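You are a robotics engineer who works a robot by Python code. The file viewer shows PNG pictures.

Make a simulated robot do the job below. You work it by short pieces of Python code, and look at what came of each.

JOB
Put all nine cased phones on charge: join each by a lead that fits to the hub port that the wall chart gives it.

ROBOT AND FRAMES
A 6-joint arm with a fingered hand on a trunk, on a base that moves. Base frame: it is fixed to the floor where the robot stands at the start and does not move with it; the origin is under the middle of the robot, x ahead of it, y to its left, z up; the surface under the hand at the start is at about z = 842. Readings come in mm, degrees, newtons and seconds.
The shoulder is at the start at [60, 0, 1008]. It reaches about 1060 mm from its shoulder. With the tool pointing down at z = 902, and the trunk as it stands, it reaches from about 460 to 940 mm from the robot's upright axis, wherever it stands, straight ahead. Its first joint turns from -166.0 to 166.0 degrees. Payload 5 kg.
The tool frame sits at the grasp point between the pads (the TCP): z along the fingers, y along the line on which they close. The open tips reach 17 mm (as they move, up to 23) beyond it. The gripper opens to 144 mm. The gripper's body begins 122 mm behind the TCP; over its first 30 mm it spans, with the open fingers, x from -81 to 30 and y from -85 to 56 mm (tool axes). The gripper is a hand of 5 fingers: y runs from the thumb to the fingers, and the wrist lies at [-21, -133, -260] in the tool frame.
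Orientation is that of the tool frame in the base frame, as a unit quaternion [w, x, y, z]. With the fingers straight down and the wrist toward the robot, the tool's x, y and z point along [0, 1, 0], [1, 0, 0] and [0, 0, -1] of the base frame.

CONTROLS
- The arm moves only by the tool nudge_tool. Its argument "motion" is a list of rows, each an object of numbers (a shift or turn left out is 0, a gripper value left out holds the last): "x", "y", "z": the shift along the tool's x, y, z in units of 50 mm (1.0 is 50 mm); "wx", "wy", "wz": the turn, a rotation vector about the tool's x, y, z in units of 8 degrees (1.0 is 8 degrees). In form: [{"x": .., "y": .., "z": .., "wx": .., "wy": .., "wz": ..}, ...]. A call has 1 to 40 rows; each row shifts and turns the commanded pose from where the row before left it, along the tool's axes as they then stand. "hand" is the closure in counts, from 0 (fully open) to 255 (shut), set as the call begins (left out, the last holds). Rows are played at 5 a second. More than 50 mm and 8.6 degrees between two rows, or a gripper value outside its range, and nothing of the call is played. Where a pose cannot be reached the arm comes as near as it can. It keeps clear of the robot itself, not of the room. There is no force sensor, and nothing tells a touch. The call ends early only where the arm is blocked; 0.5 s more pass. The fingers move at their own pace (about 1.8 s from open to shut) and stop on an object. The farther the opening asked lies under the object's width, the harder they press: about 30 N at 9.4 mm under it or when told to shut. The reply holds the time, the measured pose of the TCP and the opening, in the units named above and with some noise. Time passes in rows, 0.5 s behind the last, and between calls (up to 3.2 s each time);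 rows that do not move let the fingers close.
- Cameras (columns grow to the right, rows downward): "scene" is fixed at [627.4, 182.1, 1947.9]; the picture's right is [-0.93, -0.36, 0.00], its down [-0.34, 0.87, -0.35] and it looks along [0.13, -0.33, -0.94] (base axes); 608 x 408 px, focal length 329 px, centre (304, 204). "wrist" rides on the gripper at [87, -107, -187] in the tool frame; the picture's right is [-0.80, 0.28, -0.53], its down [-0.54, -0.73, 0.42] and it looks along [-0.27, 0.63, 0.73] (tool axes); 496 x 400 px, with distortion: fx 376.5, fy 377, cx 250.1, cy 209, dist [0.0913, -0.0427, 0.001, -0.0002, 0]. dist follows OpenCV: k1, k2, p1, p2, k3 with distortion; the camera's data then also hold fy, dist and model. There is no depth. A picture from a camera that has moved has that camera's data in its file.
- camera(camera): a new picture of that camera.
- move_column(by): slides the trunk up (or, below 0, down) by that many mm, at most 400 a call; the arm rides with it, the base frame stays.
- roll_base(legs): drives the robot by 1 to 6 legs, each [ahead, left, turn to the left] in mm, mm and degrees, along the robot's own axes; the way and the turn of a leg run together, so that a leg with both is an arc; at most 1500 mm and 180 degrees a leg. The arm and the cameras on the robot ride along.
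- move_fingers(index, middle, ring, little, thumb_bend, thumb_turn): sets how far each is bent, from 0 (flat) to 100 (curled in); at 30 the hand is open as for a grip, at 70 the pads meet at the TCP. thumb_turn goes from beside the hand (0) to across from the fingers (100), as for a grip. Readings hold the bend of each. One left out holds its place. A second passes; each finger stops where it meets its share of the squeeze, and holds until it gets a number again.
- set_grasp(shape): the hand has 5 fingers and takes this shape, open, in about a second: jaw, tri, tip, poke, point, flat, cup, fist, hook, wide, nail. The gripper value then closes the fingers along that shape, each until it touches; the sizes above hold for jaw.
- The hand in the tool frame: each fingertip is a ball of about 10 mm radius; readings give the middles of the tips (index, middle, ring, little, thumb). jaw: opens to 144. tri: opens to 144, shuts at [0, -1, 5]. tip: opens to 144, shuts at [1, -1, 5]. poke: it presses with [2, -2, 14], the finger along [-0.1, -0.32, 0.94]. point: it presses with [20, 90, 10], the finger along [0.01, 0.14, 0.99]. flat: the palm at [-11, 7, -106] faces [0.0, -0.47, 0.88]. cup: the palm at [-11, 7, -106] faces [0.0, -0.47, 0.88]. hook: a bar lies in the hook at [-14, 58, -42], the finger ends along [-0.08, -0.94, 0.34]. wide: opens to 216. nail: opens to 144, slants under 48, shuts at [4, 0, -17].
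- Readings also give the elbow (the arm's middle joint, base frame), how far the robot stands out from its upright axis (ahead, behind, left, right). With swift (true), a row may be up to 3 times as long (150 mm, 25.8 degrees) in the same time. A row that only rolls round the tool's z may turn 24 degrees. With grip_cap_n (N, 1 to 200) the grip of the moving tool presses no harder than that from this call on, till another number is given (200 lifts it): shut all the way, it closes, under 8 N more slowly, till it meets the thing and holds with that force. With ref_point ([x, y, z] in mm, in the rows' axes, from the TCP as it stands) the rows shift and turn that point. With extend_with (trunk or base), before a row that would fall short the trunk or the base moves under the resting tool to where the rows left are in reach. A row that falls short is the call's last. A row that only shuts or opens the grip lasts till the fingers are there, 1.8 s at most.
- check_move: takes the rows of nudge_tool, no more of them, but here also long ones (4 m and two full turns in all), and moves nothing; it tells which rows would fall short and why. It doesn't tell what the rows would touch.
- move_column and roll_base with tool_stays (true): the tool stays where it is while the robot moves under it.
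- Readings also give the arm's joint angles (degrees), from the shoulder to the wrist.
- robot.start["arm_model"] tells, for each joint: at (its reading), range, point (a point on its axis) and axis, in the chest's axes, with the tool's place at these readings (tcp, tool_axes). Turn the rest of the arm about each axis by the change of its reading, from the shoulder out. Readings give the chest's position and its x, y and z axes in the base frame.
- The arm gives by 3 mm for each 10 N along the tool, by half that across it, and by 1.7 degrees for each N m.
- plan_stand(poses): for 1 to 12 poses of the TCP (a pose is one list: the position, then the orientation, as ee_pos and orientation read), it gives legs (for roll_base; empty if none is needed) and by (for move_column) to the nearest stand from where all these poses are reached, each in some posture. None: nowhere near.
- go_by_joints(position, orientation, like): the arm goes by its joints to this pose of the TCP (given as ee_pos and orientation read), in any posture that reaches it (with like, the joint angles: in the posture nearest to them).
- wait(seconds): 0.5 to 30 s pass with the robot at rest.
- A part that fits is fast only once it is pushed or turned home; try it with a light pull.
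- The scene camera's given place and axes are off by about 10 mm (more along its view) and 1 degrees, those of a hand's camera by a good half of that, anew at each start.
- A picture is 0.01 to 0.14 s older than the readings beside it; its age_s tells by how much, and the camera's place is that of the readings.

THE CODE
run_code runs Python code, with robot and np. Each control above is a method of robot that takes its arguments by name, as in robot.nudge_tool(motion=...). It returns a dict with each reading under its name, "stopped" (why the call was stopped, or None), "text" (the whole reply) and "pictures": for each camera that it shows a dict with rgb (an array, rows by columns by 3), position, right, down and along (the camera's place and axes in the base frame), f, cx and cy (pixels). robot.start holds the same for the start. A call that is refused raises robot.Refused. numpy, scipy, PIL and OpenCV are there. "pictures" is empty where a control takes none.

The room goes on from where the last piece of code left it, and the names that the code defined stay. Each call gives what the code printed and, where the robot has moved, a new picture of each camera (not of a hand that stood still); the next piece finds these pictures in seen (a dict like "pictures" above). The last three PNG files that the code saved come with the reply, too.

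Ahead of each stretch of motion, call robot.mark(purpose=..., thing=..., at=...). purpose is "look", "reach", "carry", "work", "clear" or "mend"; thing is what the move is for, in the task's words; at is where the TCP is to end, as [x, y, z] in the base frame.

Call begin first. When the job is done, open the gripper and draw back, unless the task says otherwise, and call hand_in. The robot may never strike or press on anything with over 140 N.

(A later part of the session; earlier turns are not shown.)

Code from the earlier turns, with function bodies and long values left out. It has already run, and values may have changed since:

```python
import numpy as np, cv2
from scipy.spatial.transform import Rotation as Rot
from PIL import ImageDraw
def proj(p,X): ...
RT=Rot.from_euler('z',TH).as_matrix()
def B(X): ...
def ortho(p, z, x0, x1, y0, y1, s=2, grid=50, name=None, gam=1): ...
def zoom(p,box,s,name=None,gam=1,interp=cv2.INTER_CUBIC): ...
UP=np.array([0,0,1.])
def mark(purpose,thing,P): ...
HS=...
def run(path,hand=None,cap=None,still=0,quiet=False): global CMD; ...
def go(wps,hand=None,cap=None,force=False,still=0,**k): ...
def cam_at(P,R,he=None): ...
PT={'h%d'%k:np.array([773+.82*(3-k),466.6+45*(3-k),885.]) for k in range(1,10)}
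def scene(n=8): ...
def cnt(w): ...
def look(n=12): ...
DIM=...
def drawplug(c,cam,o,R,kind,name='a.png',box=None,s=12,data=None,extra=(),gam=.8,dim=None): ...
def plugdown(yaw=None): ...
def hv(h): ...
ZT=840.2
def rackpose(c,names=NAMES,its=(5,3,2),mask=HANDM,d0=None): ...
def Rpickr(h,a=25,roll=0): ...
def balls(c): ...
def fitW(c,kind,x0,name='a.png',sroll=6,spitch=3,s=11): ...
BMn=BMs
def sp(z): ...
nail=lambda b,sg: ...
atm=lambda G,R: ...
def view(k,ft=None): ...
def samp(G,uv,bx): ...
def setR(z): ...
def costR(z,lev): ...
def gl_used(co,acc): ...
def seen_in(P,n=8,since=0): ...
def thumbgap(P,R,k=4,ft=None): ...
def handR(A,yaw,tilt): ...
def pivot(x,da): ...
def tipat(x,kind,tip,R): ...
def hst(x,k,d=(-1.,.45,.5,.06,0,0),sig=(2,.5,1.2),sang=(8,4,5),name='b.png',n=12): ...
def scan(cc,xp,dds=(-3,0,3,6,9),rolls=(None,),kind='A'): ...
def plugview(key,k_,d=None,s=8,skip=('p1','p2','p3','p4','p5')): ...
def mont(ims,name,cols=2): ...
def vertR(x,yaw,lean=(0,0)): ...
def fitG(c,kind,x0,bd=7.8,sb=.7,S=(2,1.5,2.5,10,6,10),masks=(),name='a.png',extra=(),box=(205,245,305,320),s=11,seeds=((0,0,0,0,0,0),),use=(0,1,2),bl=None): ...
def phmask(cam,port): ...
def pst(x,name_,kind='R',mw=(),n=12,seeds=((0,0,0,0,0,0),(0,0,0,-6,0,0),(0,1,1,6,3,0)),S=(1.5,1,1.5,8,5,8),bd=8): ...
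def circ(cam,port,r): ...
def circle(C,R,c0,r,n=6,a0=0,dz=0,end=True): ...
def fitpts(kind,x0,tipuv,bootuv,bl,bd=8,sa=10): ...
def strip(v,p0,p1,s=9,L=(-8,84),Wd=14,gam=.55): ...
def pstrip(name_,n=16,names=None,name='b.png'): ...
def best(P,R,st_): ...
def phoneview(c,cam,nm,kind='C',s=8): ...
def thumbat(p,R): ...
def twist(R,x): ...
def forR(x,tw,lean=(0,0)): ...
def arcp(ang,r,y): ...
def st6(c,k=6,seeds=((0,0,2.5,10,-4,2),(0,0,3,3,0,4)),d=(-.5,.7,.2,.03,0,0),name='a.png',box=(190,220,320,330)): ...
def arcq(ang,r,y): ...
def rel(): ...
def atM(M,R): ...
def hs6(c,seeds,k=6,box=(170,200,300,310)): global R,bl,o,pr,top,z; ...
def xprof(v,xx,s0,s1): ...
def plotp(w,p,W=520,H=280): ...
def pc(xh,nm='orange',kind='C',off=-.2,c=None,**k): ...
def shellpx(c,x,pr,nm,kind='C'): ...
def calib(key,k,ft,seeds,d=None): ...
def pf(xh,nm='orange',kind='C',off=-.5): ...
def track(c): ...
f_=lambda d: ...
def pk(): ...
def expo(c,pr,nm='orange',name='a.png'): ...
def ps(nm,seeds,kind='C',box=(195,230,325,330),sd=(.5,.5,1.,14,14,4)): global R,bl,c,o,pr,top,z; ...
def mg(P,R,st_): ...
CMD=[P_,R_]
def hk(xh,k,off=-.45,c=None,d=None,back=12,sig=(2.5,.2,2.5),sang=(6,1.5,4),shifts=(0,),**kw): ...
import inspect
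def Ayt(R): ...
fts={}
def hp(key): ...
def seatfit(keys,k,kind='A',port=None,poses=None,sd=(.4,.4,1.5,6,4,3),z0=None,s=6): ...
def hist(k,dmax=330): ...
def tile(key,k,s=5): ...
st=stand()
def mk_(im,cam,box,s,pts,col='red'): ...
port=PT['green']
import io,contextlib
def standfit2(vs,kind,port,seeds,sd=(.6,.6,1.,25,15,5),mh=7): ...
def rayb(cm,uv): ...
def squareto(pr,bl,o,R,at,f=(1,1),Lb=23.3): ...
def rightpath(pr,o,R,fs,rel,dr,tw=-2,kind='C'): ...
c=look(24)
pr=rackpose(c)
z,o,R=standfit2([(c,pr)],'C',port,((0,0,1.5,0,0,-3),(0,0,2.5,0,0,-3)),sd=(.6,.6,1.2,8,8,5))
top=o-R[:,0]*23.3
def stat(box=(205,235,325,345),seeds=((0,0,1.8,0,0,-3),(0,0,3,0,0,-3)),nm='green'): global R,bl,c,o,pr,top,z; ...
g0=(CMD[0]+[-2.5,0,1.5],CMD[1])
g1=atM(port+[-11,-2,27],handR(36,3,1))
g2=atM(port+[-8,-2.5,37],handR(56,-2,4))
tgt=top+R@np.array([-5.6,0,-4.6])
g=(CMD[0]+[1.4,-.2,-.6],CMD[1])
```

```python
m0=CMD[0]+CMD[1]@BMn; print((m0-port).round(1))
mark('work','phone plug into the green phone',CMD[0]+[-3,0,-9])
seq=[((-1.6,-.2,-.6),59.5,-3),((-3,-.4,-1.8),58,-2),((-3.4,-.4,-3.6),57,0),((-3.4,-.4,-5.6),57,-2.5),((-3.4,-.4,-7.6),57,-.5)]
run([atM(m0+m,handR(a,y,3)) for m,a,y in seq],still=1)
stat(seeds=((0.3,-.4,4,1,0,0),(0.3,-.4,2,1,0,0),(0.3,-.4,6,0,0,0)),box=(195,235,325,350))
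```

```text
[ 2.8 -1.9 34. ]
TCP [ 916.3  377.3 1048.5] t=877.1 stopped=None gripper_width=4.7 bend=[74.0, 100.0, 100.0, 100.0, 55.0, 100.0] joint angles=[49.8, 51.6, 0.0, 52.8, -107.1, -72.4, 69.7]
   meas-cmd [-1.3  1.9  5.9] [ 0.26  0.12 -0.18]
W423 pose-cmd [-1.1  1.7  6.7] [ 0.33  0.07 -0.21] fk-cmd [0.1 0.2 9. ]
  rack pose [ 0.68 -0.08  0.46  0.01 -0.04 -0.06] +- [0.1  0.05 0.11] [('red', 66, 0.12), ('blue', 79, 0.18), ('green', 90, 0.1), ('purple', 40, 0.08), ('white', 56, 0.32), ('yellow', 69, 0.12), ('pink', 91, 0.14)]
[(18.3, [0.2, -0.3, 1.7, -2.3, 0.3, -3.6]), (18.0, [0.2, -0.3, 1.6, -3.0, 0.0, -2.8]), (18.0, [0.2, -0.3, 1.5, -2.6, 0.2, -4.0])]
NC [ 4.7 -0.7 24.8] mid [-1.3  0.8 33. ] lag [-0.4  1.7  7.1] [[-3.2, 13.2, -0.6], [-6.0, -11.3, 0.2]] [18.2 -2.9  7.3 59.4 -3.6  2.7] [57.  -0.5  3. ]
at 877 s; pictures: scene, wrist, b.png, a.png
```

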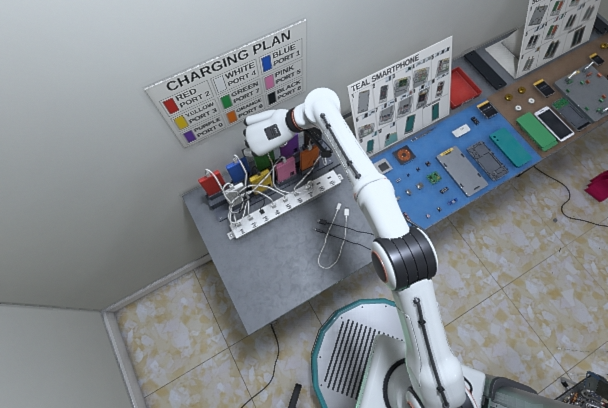

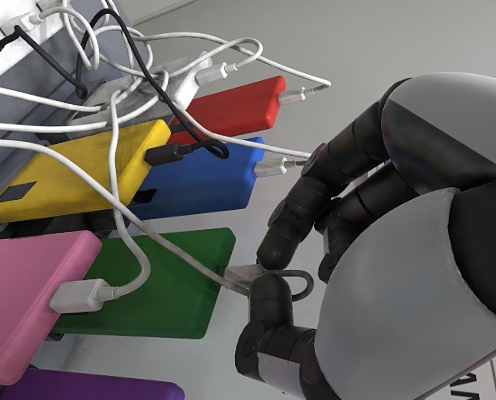

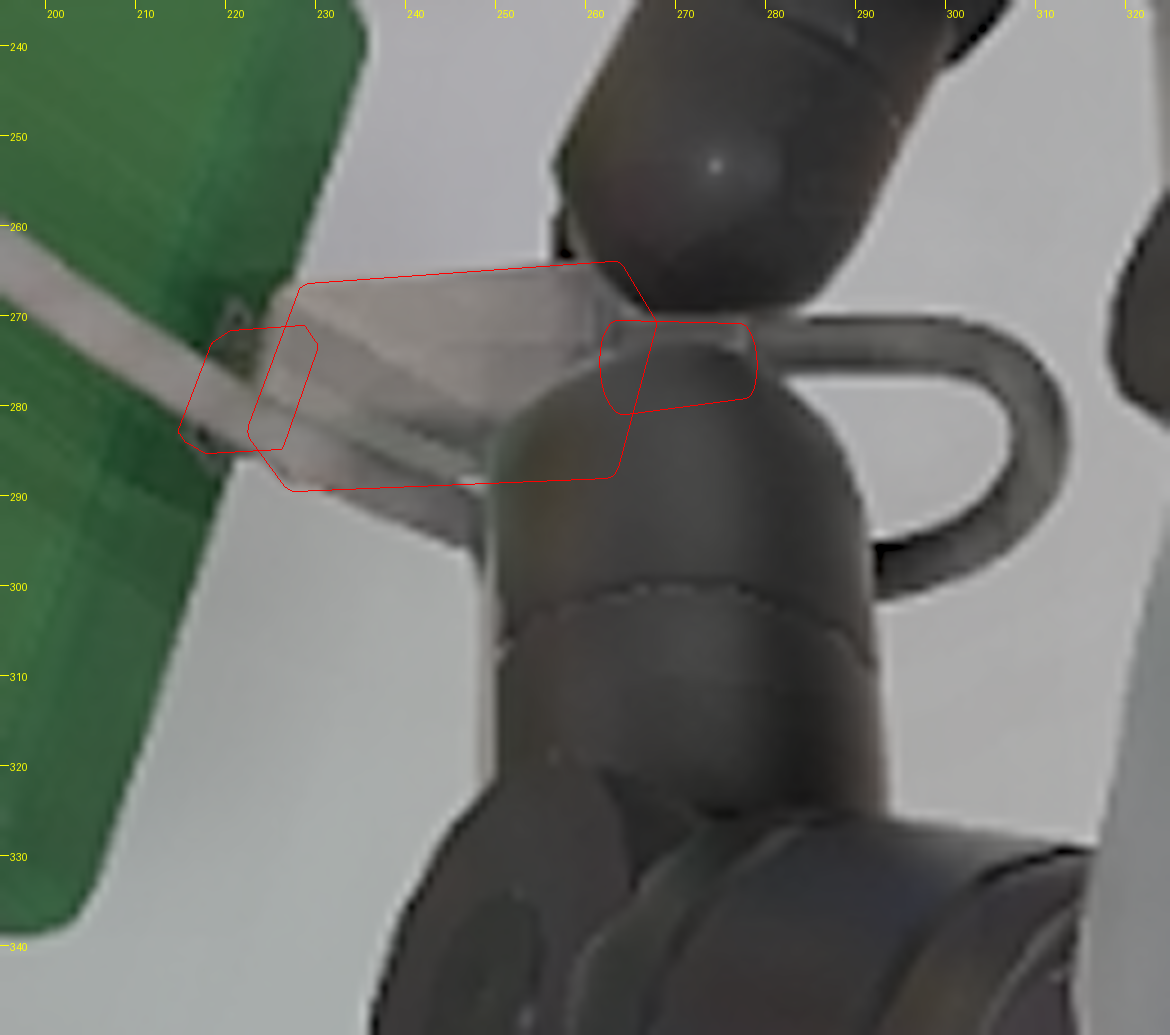

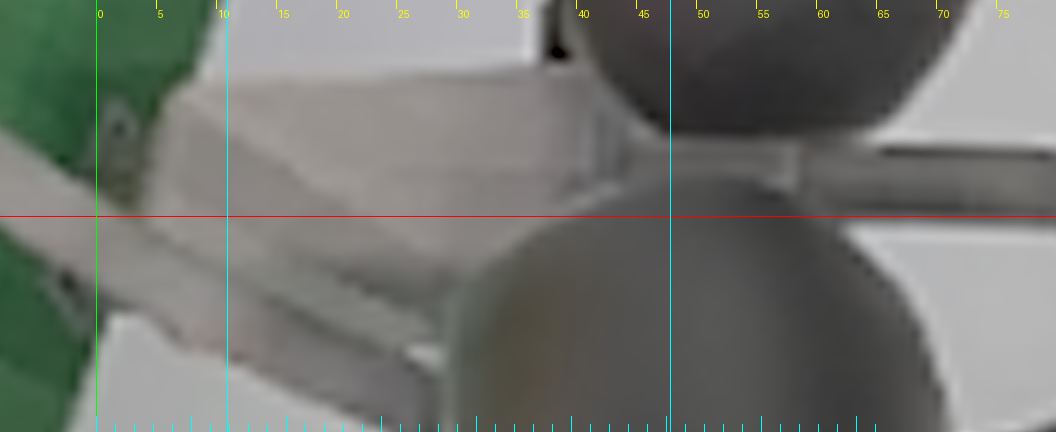

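```python
seq=[((-2.9,-.9,-8.2),57,2),((-2.5,-1.3,-9),57,-1),((-2.5,-1.3,-9.8),57,-3.5),((-2.5,-1.3,-10.6),57,-1),((-2.5,-1.3,-11.2),57,1)]
run([atM(m0+m,handR(a,y,3)) for m,a,y in seq],still=1)
stat(seeds=((0.3,-.4,6,0,0,0),(0.3,-.4,4,0,0,0)),box=(195,235,325,350))
```

```text
TCP [ 917.   376.8 1048.6] t=878.4 stopped=None gripper_width=5.6 bend=[74.0, 100.0, 100.0, 100.0, 55.0, 100.0] joint angles=[49.9, 52.9, 0.0, 50.9, -106.8, -74.5, 69.8]
   meas-cmd [-1.5  2.   9.6] [-0.05 -0.08  0.01]
W424 pose-cmd [-1.9  1.6  9. ] [-0.06 -0.07 -0.04] fk-cmd [-0.7  1.4  9.1]
  rack pose [ 0.81  0.4  -0.46  0.07 -0.   -0.07] +- [0.09 0.06 0.11] [('red', 64, 0.13), ('blue', 79, 0.19), ('green', 89, 0.09), ('purple', 42, 0.09), ('white', 54, 0.31), ('yellow', 68, 0.17), ('pink', 93, 0.18)]
[(15.6, [0.1, -0.3, 1.9, -6.6, -2.8, -0.2]), (15.1, [0.1, -0.1, 2.1, -11.9, -7.5, 1.6])]
NC [ 4.9 -1.1 22.6] mid [-2.1 -0.2 31.4] lag [-1.1  2.   8.6] [[-1.6, 13.2, 0.5], [-4.6, -9.6, 2.8]] [17.9 -2.5  5.2 63.5 -0.2  0.9] [57.  1.  3.]
at 878 s; pictures: scene, wrist, b.png, a.png
```

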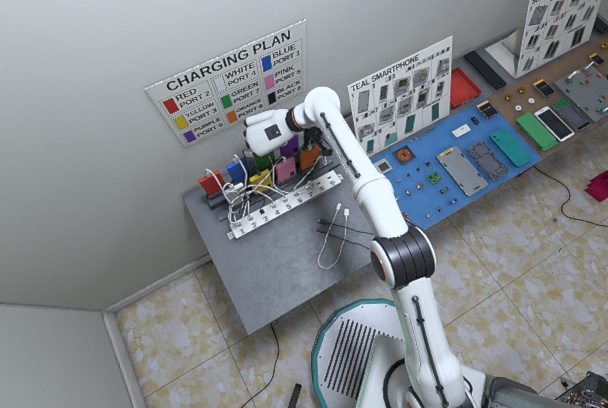

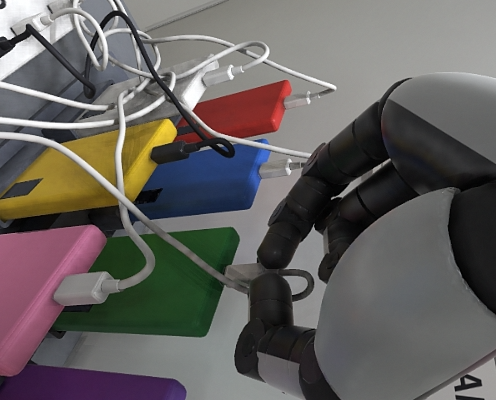

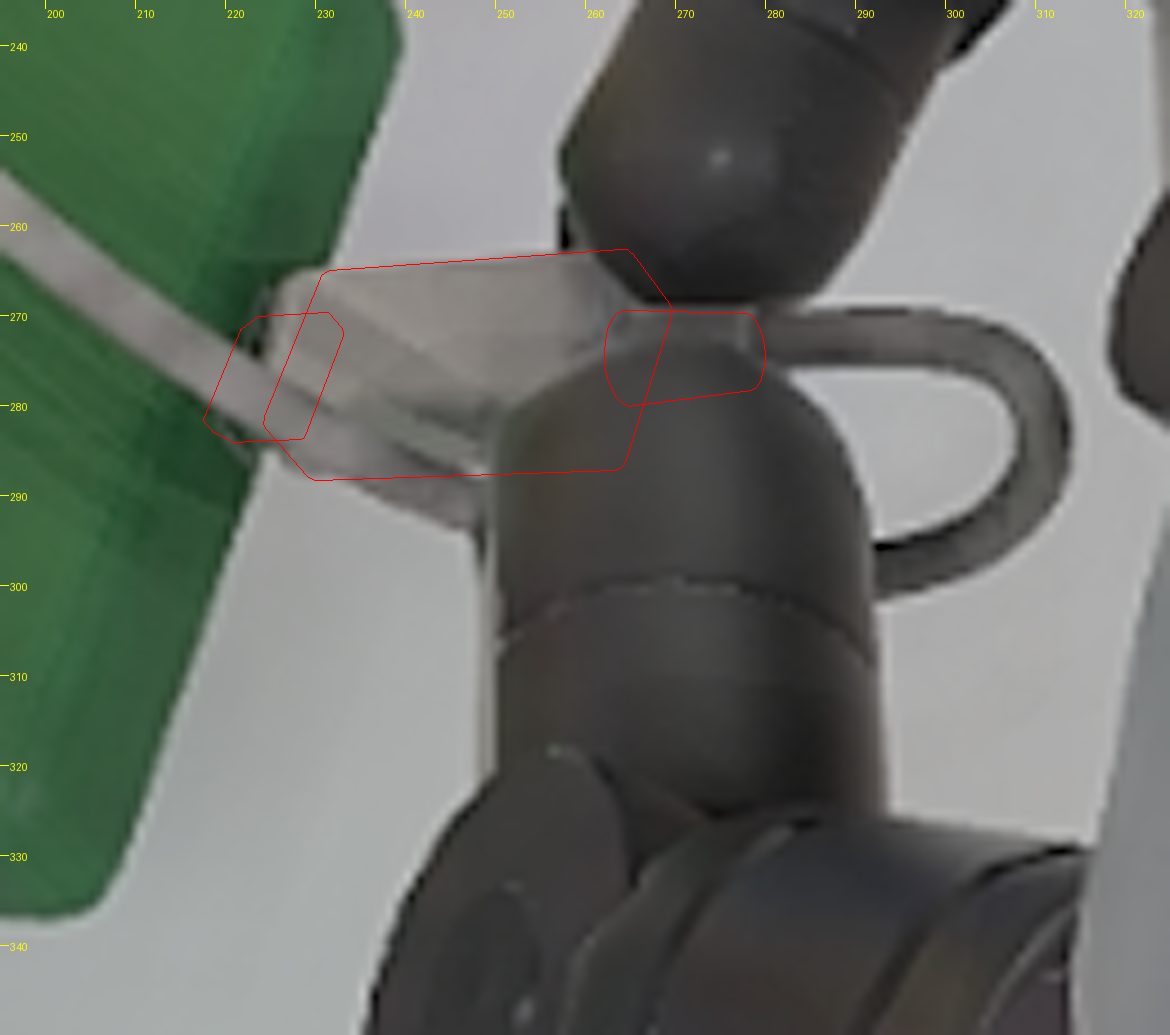

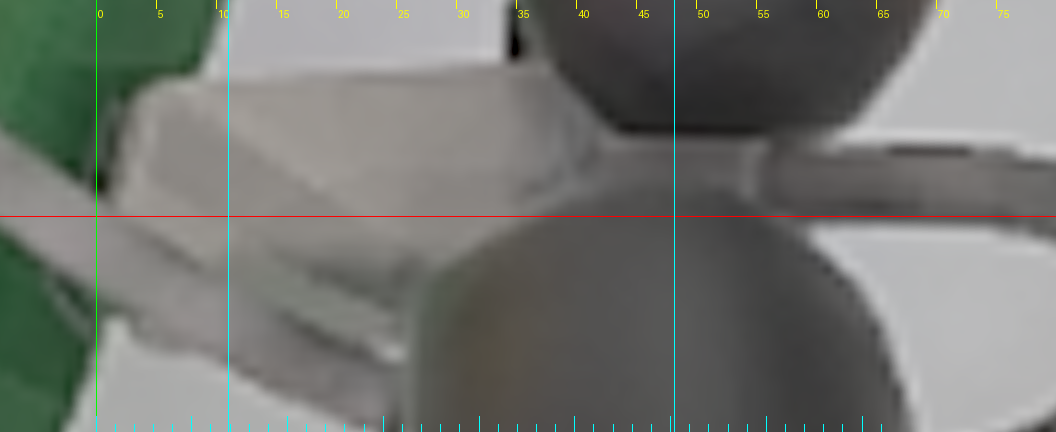

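```python
src=inspect.getsource(standfit2).replace("np.array([0,0,1,0,0,0])","np.array([0,0,seeds[0][2],0,0,0])"); exec(src)
def depthview(c,pr,nm,ds=(4.5,5.3,6.1),lean=(0,0),kind='C',name='a.png',off=(0,0)):
    cm=cam_at(*pr); m=proj(cm,B(PT[nm])).astype(int); Rr=Rot.from_rotvec(np.radians([-lean[1],lean[0],0])).as_matrix()@plugdown()
    ims=[zoom(c,(m[0]-14,m[1]-18,m[0]+22,m[1]+18),15,gam=.7)]
    for d in ds: ims.append(drawplug(c,cm,B(PT[nm]+[off[0],off[1],0]-Rr[:,0]*(DIM[kind]['Ls']-d)),RT@Rr,kind,None,box=(m[0]-14,m[1]-18,m[0]+22,m[1]+18),s=15,gam=.7))
    mont(ims,name,2)
z,o,R=standfit2([(c,pr)],'C',port,((0,-.3,5.5,-2,0,0),(0,-.3,6,-4,-2,0),(0,-.3,4.8,0,2,0)),sd=(.4,.4,2,5,5,5),mh=0.1)
depthview(c,pr,'green',lean=(-2,1),off=(0,-.2))
```

```text
[(23.6, [0.1, -0.1, 5.3, 0.6, 2.3, -3.8]), (22.3, [0.1, -0.1, 5.8, -1.4, 1.0, -3.0]), (22.3, [0.1, -0.1, 5.8, -1.5, 1.0, -3.3])]
at 878 s; pictures: a.png
```

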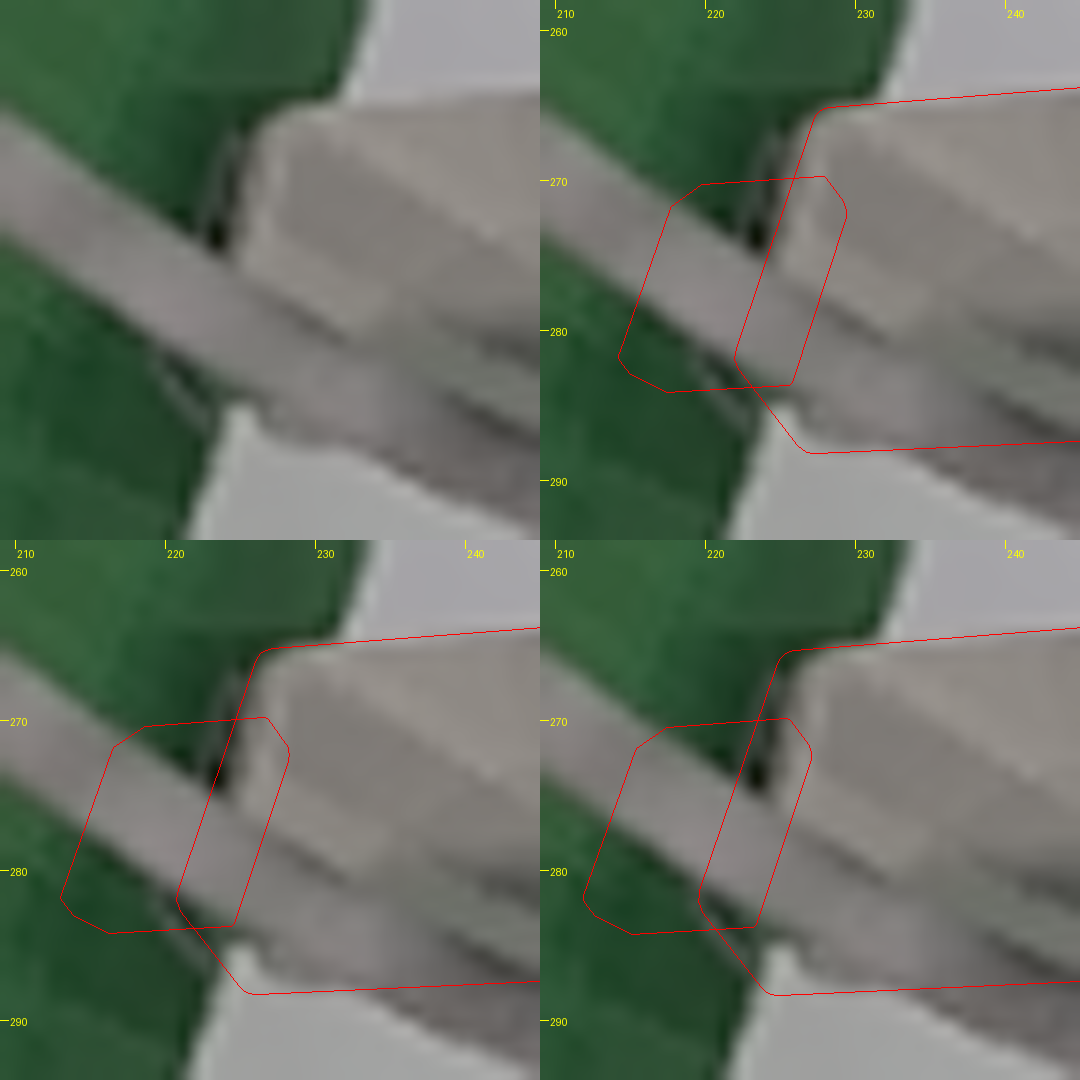

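```python
seq=[((-1.2,-1.5,-11.6),58,-1),((-1.2,-3,-12),58,-3),((-2.8,-3,-12.4),57,-3.5),((-2.8,-1.2,-12.8),57,-1),((-1.6,-2,-13.2),57.5,0),((-1.8,-2.2,-13.4),57.5,-2)]
run([atM(m0+m,handR(a,y,3)) for m,a,y in seq],still=1)
c=look(24); pr=rackpose(c); bl=balls(c)@pr[1].T+pr[0]; print((bl.mean(0)-port).round(1),(pr[0]-CMD[0]).round(1))
z,o,R=standfit2([(c,pr)],'C',port,((0,-.3,5.8,0,0,0),(0,-.3,6,-3,-2,0),(0,-.3,5,0,2,0)),sd=(.4,.4,2,5,5,5),mh=0.1)
depthview(c,pr,'green',lean=z[3:5],off=(0,-.2))
```

```text
TCP [ 917.1  374.8 1044.9] t=880.0 stopped=None gripper_width=5.7 bend=[74.0, 100.0, 100.0, 100.0, 54.0, 100.0] joint angles=[49.7, 51.6, 0.0, 53.4, -107.6, -71.1, 70.1]
   meas-cmd [-2.2  1.5  8.2] [ 0.3  -0.08 -0.04]
W425 pose-cmd [-2.3  1.1  8.6] [ 0.3  -0.06 -0.03] fk-cmd [-0.9  1.3  9.7]
  rack pose [ 0.58  0.85 -0.05  0.07  0.01  0.  ] +- [0.09 0.05 0.11] [('red', 66, 0.13), ('blue', 80, 0.19), ('green', 89, 0.1), ('purple', 41, 0.08), ('white', 57, 0.37), ('yellow', 69, 0.2), ('pink', 97, 0.13)]
[-1.9 -1.2 29.2] [-1.7  2.   8.5]
[(22.4, [0.0, -0.1, 6.3, 2.8, 0.1, -2.7]), (22.1, [0.1, -0.1, 6.4, 1.6, -0.0, -3.2]), (21.0, [-0.0, -0.0, 6.4, -0.6, -2.4, -2.3])]
at 880 s; pictures: scene, wrist, a.png
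```

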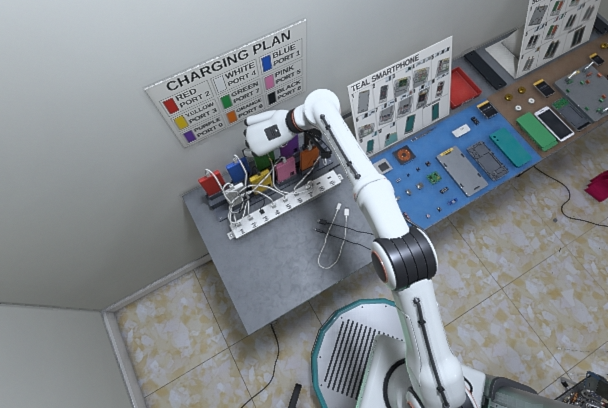

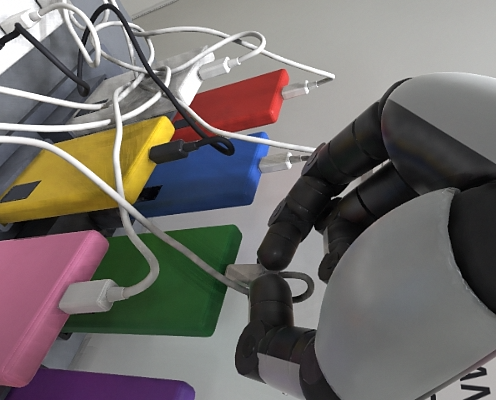

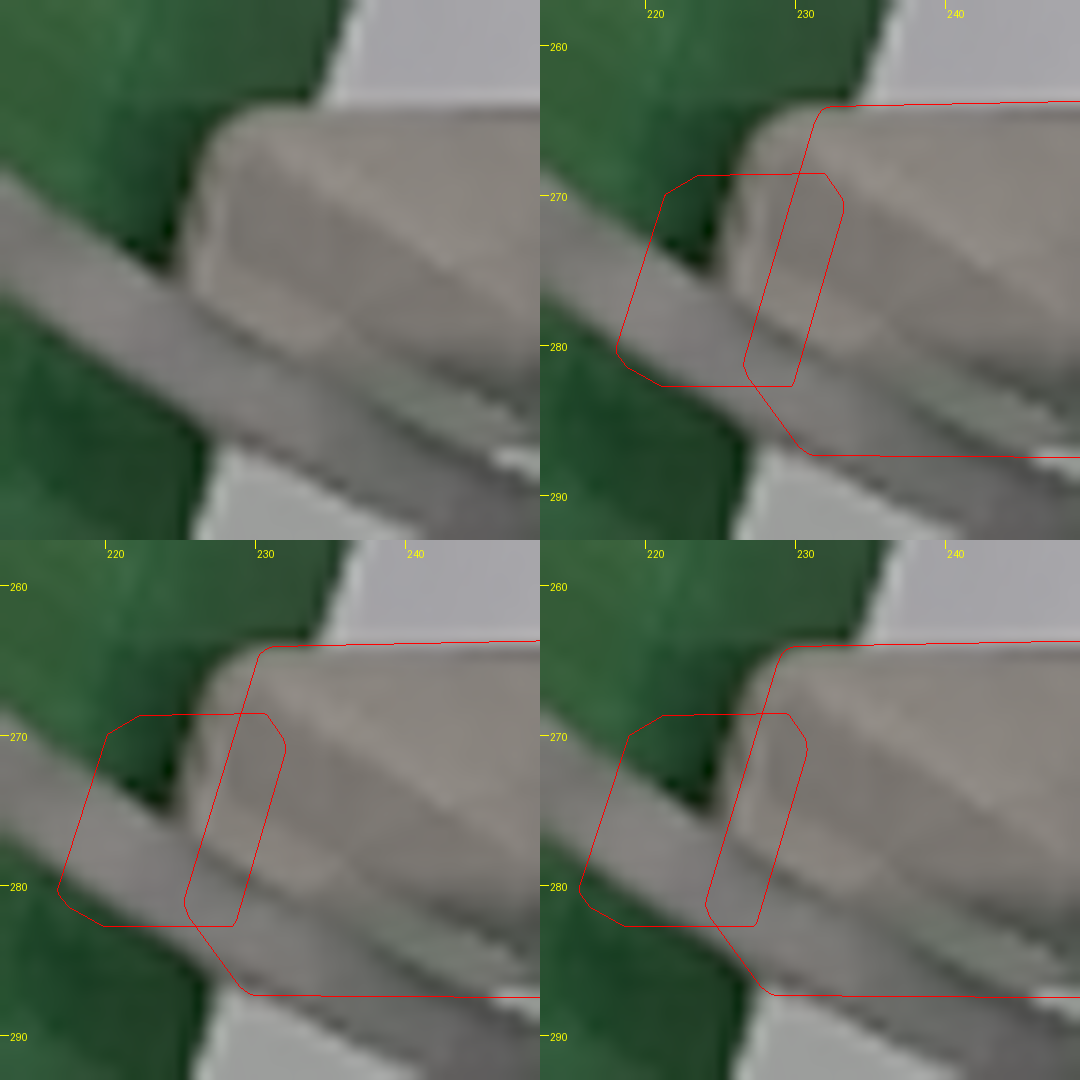

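```python
run([atM(m0+m,handR(57.5,-2,3)) for m in ((-2.4,-2,-10),(-3,-1.8,-6.5),(-3.4,-1.8,-3.5),(-3.4,-1.8,-2.2))],cap=7,still=1)
c=look(24); pr=rackpose(c); bl=balls(c)@pr[1].T+pr[0]; print((bl.mean(0)-port).round(1),(pr[0]-CMD[0]).round(1))
z,o,R=standfit2([(c,pr)],'C',port,((0,-.3,6.5,0,0,0),(0,-.3,6,-3,-2,0),(0,-.3,7,0,2,0)),sd=(.4,.4,2,5,5,5),mh=0.1)
depthview(c,pr,'green',ds=(5.3,6.1,6.9),lean=z[3:5],off=(0,-.2))
```

```text
TCP [ 916.5  374.1 1048. ] t=881.0 stopped=None gripper_width=3.6 bend=[74.0, 100.0, 100.0, 100.0, 55.0, 100.0] joint angles=[49.7, 51.3, 0.0, 53.3, -107.9, -71.6, 70.7]
   meas-cmd [-1.2  0.4  0.1] [0.08 0.11 0.05]
W426 pose-cmd [-1.3  0.6 -0.8] [0.09 0.13 0.09] fk-cmd [-1.   0.6  2. ]
  rack pose [ 0.77  0.67  0.58  0.09  0.03 -0.02] +- [0.1  0.05 0.11] [('red', 67, 0.12), ('blue', 80, 0.2), ('green', 88, 0.1), ('purple', 41, 0.07), ('white', 56, 0.21), ('yellow', 69, 0.18), ('pink', 95, 0.14)]
[-1.6 -2.1 31.4] [-0.5  1.2 -0.3]
[(22.6, [0.1, -0.1, 6.2, 2.3, -0.8, -0.8]), (22.6, [0.1, -0.1, 6.2, 2.3, -0.8, -0.9]), (22.0, [0.1, -0.1, 6.5, 2.6, -0.4, -0.6])]
at 881 s; pictures: scene, wrist, a.png
```

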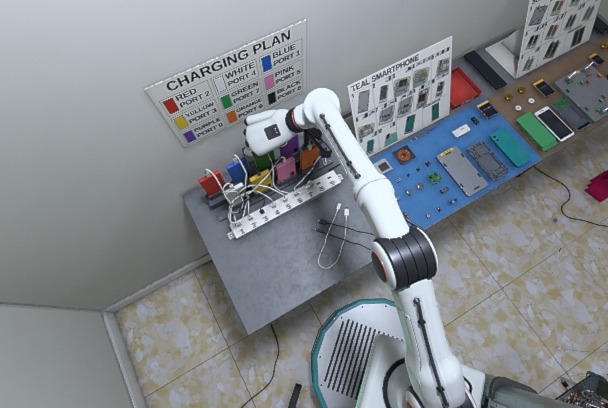

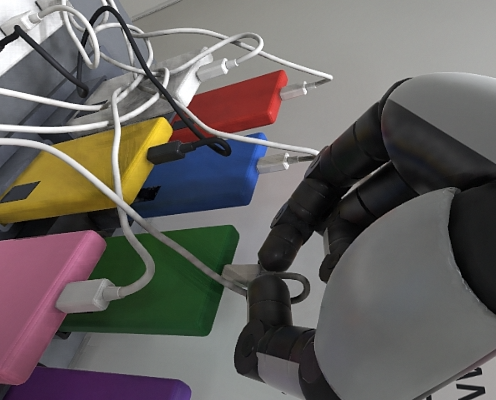

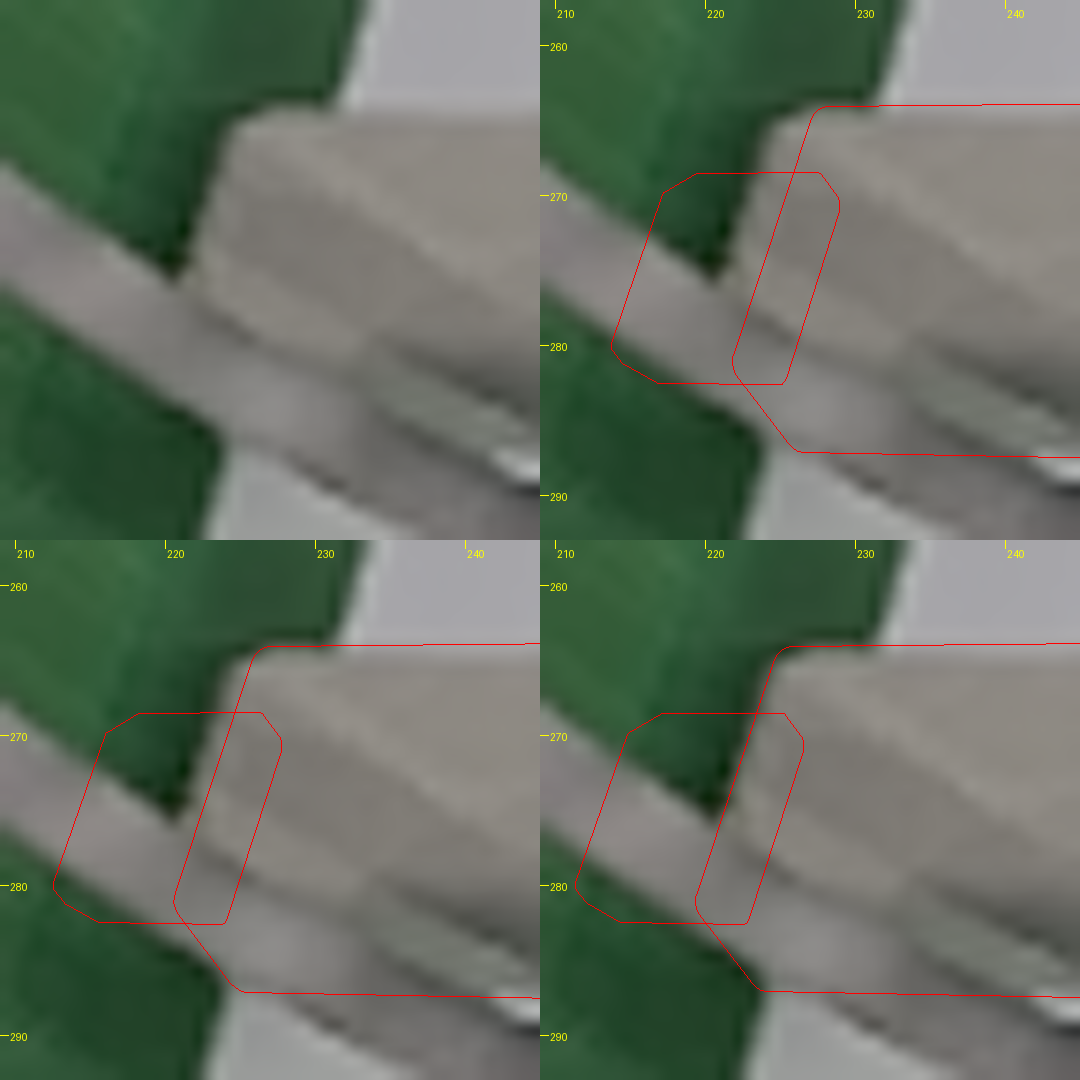

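```python
RP={}
def rp(key):
    if key not in RP:
        with contextlib.redirect_stdout(io.StringIO()): RP[key]=rackpose(view(key))
    return RP[key]
KIND={'red':'C','blue':'C','white':'C','pink':'C','yellow':'R','orange':'C','green':'C','purple':'R','black':'C'}
def ptile(key,nm,s=8,line=True):
    v=view(key); cm=cam_at(*rp(key)); m=proj(cm,B(PT[nm]+UP*8)).astype(int); bx=(max(m[0]-25,0),max(m[1]-18,0),max(m[0]-25,0)+50,max(m[1]-18,0)+36)
    im=drawplug(v,cm,B(PT[nm]),RT@plugdown(),KIND[nm],None,box=bx,s=s,gam=.7) if line else zoom(v,bx,s,gam=.7); ImageDraw.Draw(im).text((150,im.height-14),key+' '+nm,fill='blue'); return im
mont([ptile(k,nm,line=l) for nm in ('pink','yellow') for l in (0,1) for k in ('W426','W412','W417')],'a.png',3)
mont([ptile(k,nm,line=l) for nm in ('blue','white') for l in (0,1) for k in ('W426','W412','W417')],'b.png',3)
mont([ptile(k,nm,line=l) for nm in ('red',) for l in (0,1) for k in ('W426','W412','W417')],'c.png',3)
```

```text
at 881 s; pictures: a.png, b.png, c.png
```

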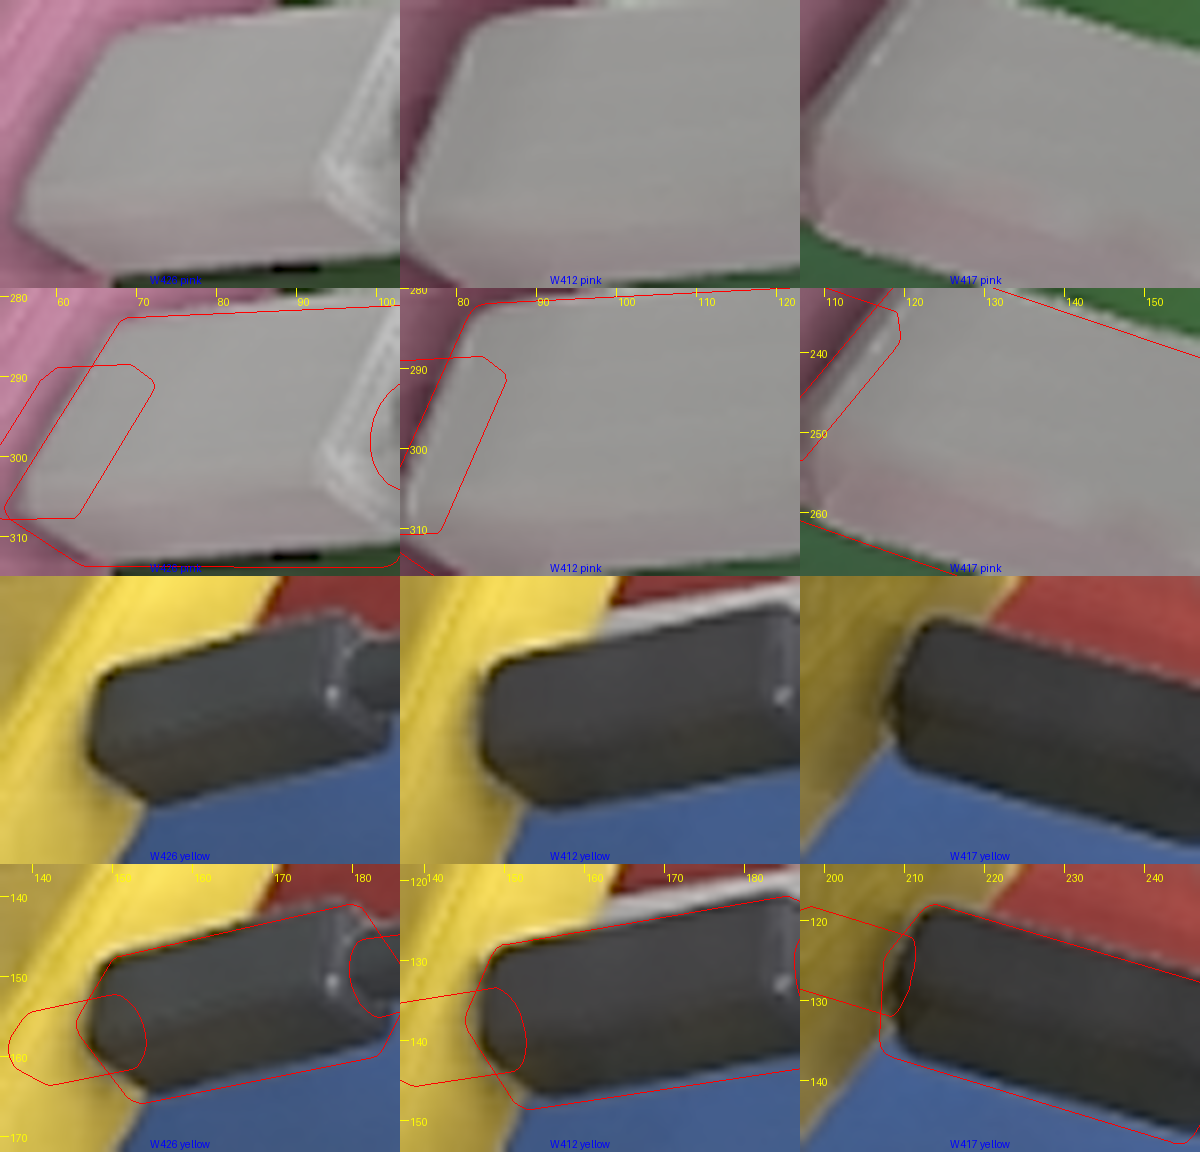

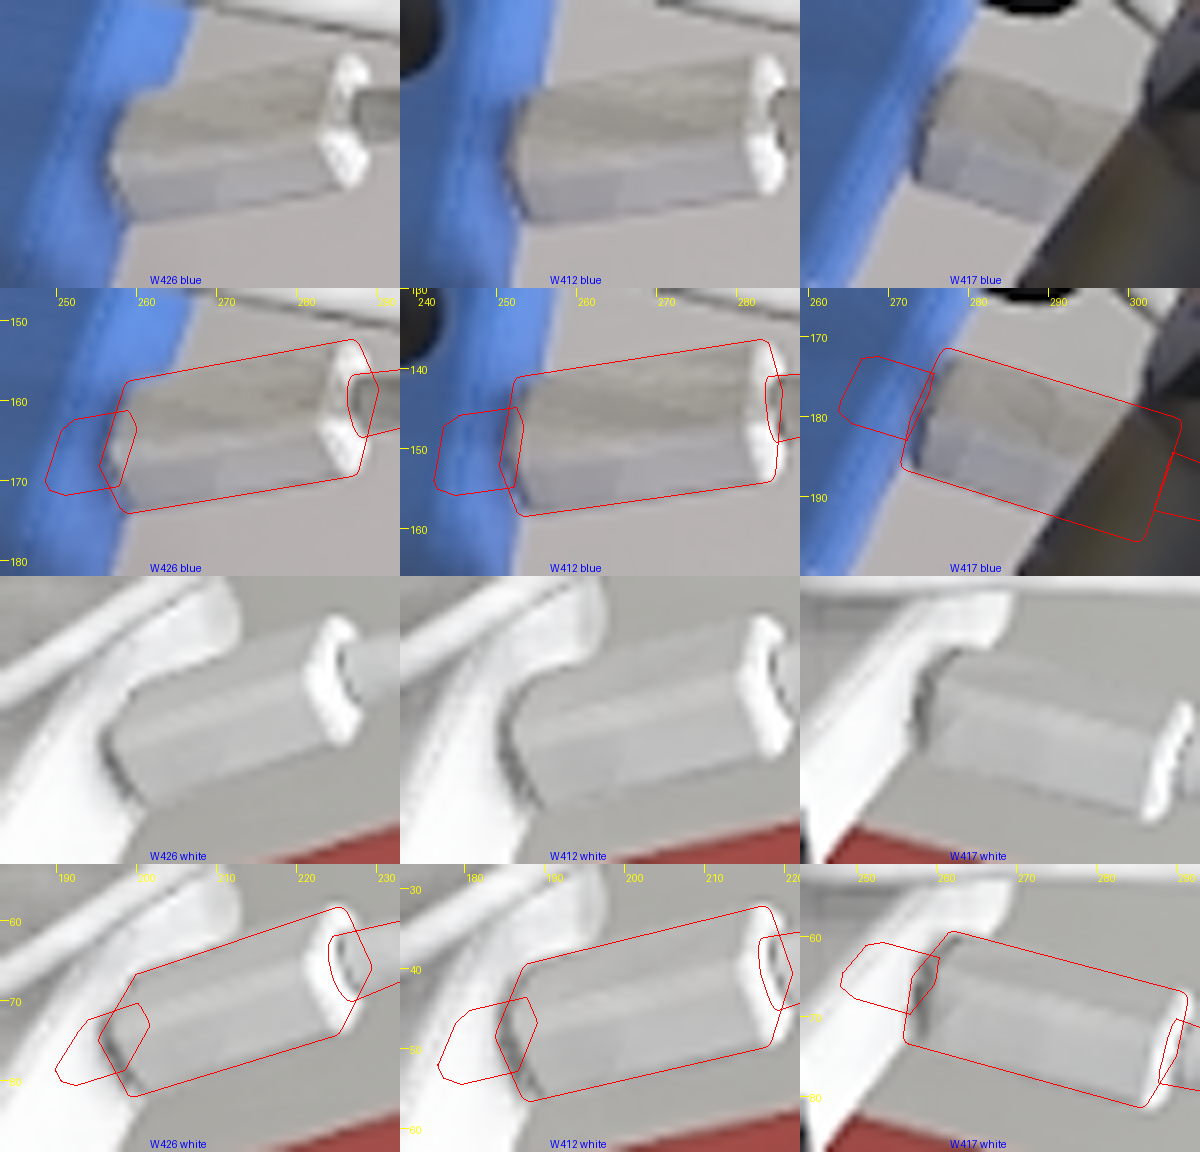

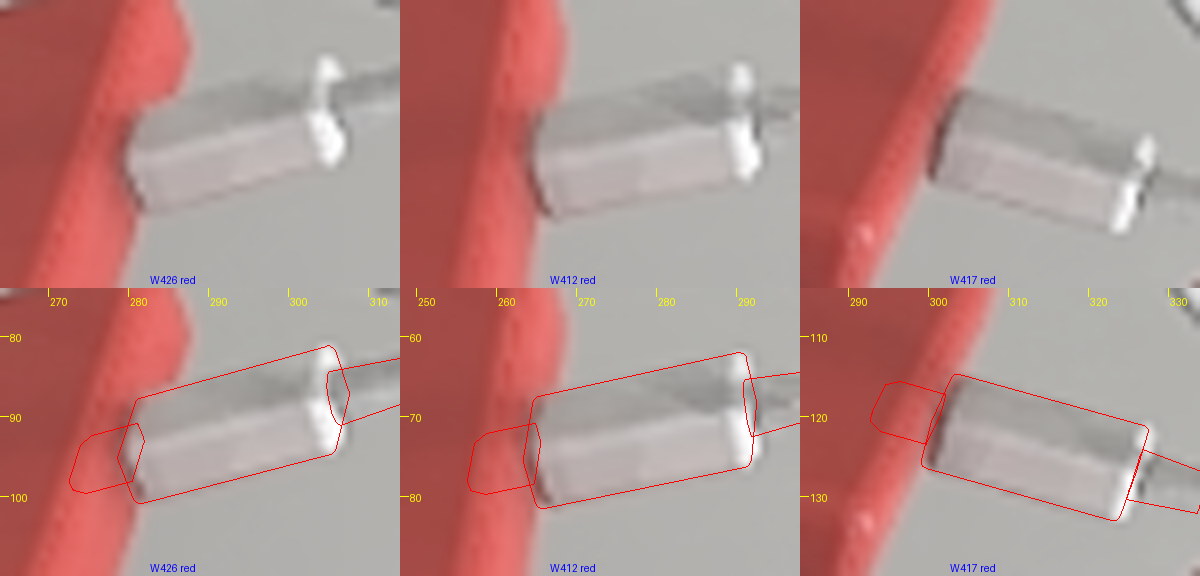

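```python
sc=scene(24)
ortho(sc,ZT+3,430,800,100,500,s=2.6,name='a.png')
box=np.array((210,125,370,245)); im=zoom(sc,box,7); mk_(im,sc,box,7,{k:PT[k] for k in ('green','purple','black','h7','h8','h9')}).save('b.png')
for k in ((651,309,845),(632,336,845),(639,204,845),(673,212,845)): print(seen_in(k,n=5,since=380))
```

```text
[(123, 'W381', [148, 52]), (123, 'W382', [157, 53]), (123, 'W383', [179, 54]), (123, 'W384', [192, 60]), (123, 'W385', [192, 60])]
[(165, 'W387', [48, 15]), (166, 'W386', [57, 34]), (169, 'W388', [75, 11]), (172, 'W390', [78, 13])]
[]
[(91, 'W380', [11, 302]), (91, 'W383', [29, 381]), (91, 'W384', [44, 389]), (91, 'W385', [44, 389])]
at 881 s; pictures: a.png, b.png
```

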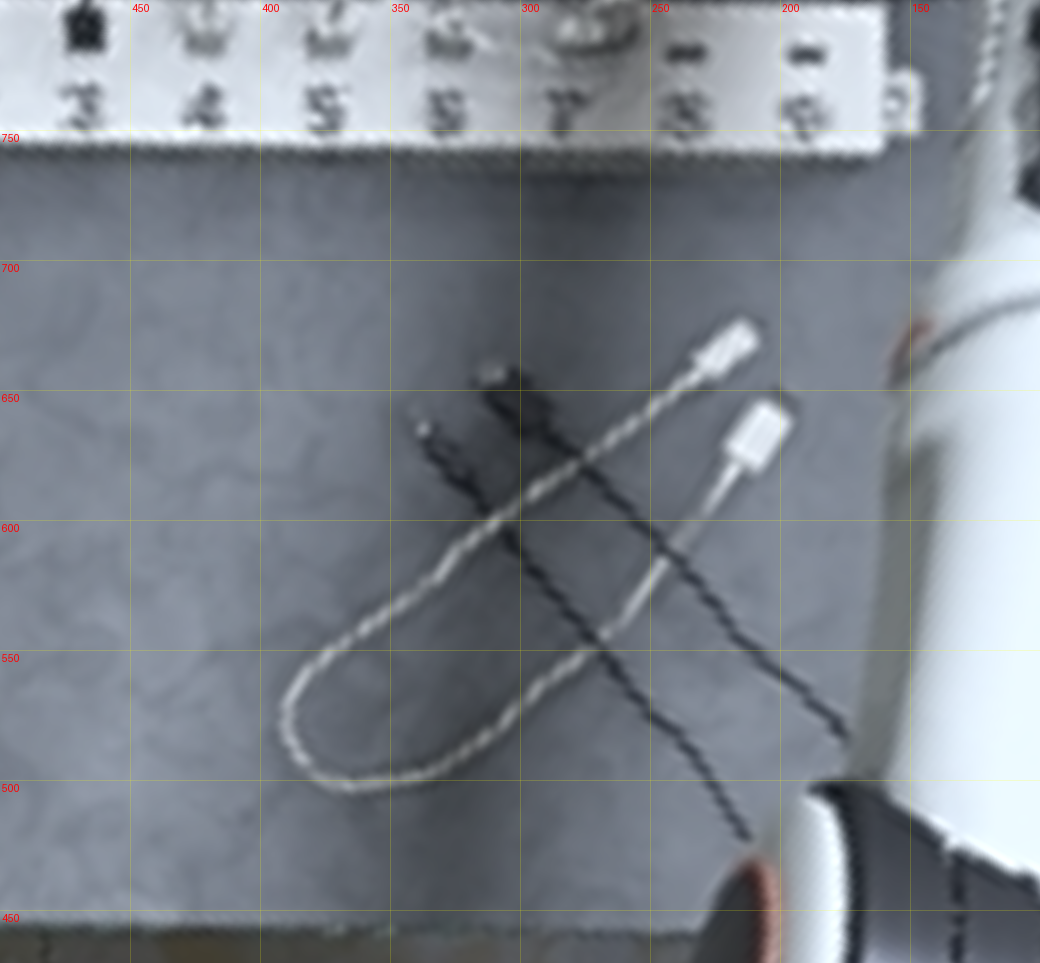

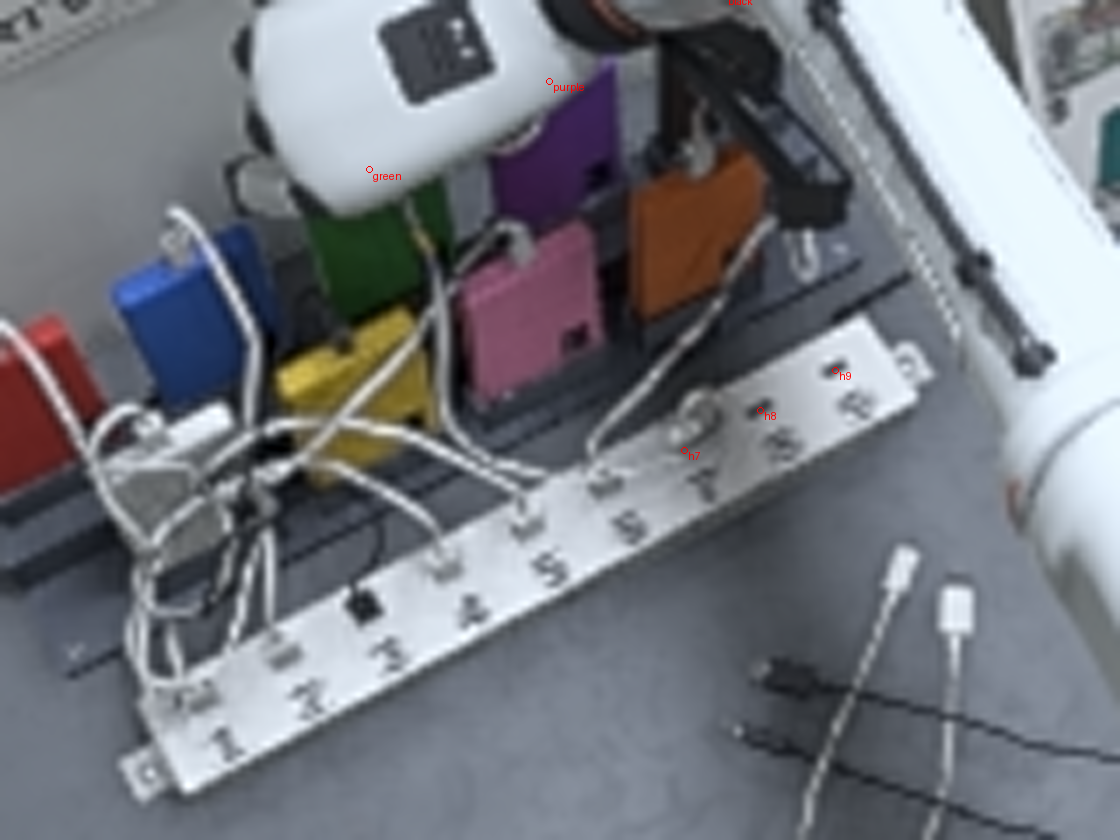

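```python
def hview(key):
    p_=hp(key); v=view(key); cm=cam_at(*p_); cm['rgb']=v['rgb']; cm['f32']=v['f32']; cm['ft']=v['ft']; cm['pr']=p_; return cm
v=hview('W386')
xa,_=fitW(v,'A',[651.4,309.1,41.5,0,0],name='a.png',s=6); xp,_=fitW(v,'R',[632.5,336.3,39.4,0,0],name='b.png',s=6)
xa=np.array([651.4,309.1,41.5]); u=hv(41.5); lat=np.array([-u[1],u[0],0])
ft=np.array(fts[23]); print(ft)
for a in (16,22,28):
  for roll in (-18,-12,4):
    R=Rpickr(41.5,a,roll); Pi=np.r_[xa[:2],853.5]+u*(-2)+lat*18; P=Pi-R@ft[0]
    q=best(P,R,st)[1]
    print(a,roll,mg(P,R,st),'thumb z %.0f'%(P+R@ft[4])[2],[ (k,round((P+R@np.array(c_))[2]-r-ZT)) for k,(c_,r) in HS.items() if k in('curl','curl2','knuckle')])
```

```text
bench fit 103.5 [652.7 309.8  44.8   0.6  -4.4]
   bench fit 89.7 [632.8 336.6  39.1  -0.4   0.2]
[[  3.9  22.2 -16. ]
 [-11.5  -4.7 -66.9]
 [-35.  -10.5 -77.4]
 [-52.1 -11.6 -86.9]
 [  4.  -23.1 -16.7]]
16 -18 (7, [45, 25, 0, 124, 157, -9, -104]) thumb z 868 [('curl', 33), ('knuckle', 16), ('curl2', 17)]
16 -12 (10, [43, 25, 0, 127, 93, -10, -39]) thumb z 864 [('curl', 33), ('knuckle', 20), ('curl2', 20)]
16 4 (13, [36, 27, 0, 134, 59, -34, 11]) thumb z 851 [('curl', 32), ('knuckle', 30), ('curl2', 24)]
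22 -18 (1, [48, 25, 0, 127, -145, -1, -164]) thumb z 868 [('curl', 25), ('knuckle', 15), ('curl2', 12)]
22 -12 (9, [45, 25, 0, 130, 34, -9, 21]) thumb z 864 [('curl', 25), ('knuckle', 19), ('curl2', 14)]
22 4 (10, [38, 28, 0, 137, 44, -37, 29]) thumb z 851 [('curl', 24), ('knuckle', 29), ('curl2', 19)]
28 -18 (9, [50, 25, 0, 130, -36, -9, 92]) thumb z 868 [('curl', 18), ('knuckle', 14), ('curl2', 7)]
28 -12 (14, [47, 25, 0, 133, 3, -16, 57]) thumb z 864 [('curl', 17), ('knuckle', 18), ('curl2', 9)]
28 4 (8, [41, 29, 0, 139, 32, -43, 44]) thumb z 851 [('curl', 16), ('knuckle', 28), ('curl2', 13)]
at 881 s; pictures: a.png, b.png
```

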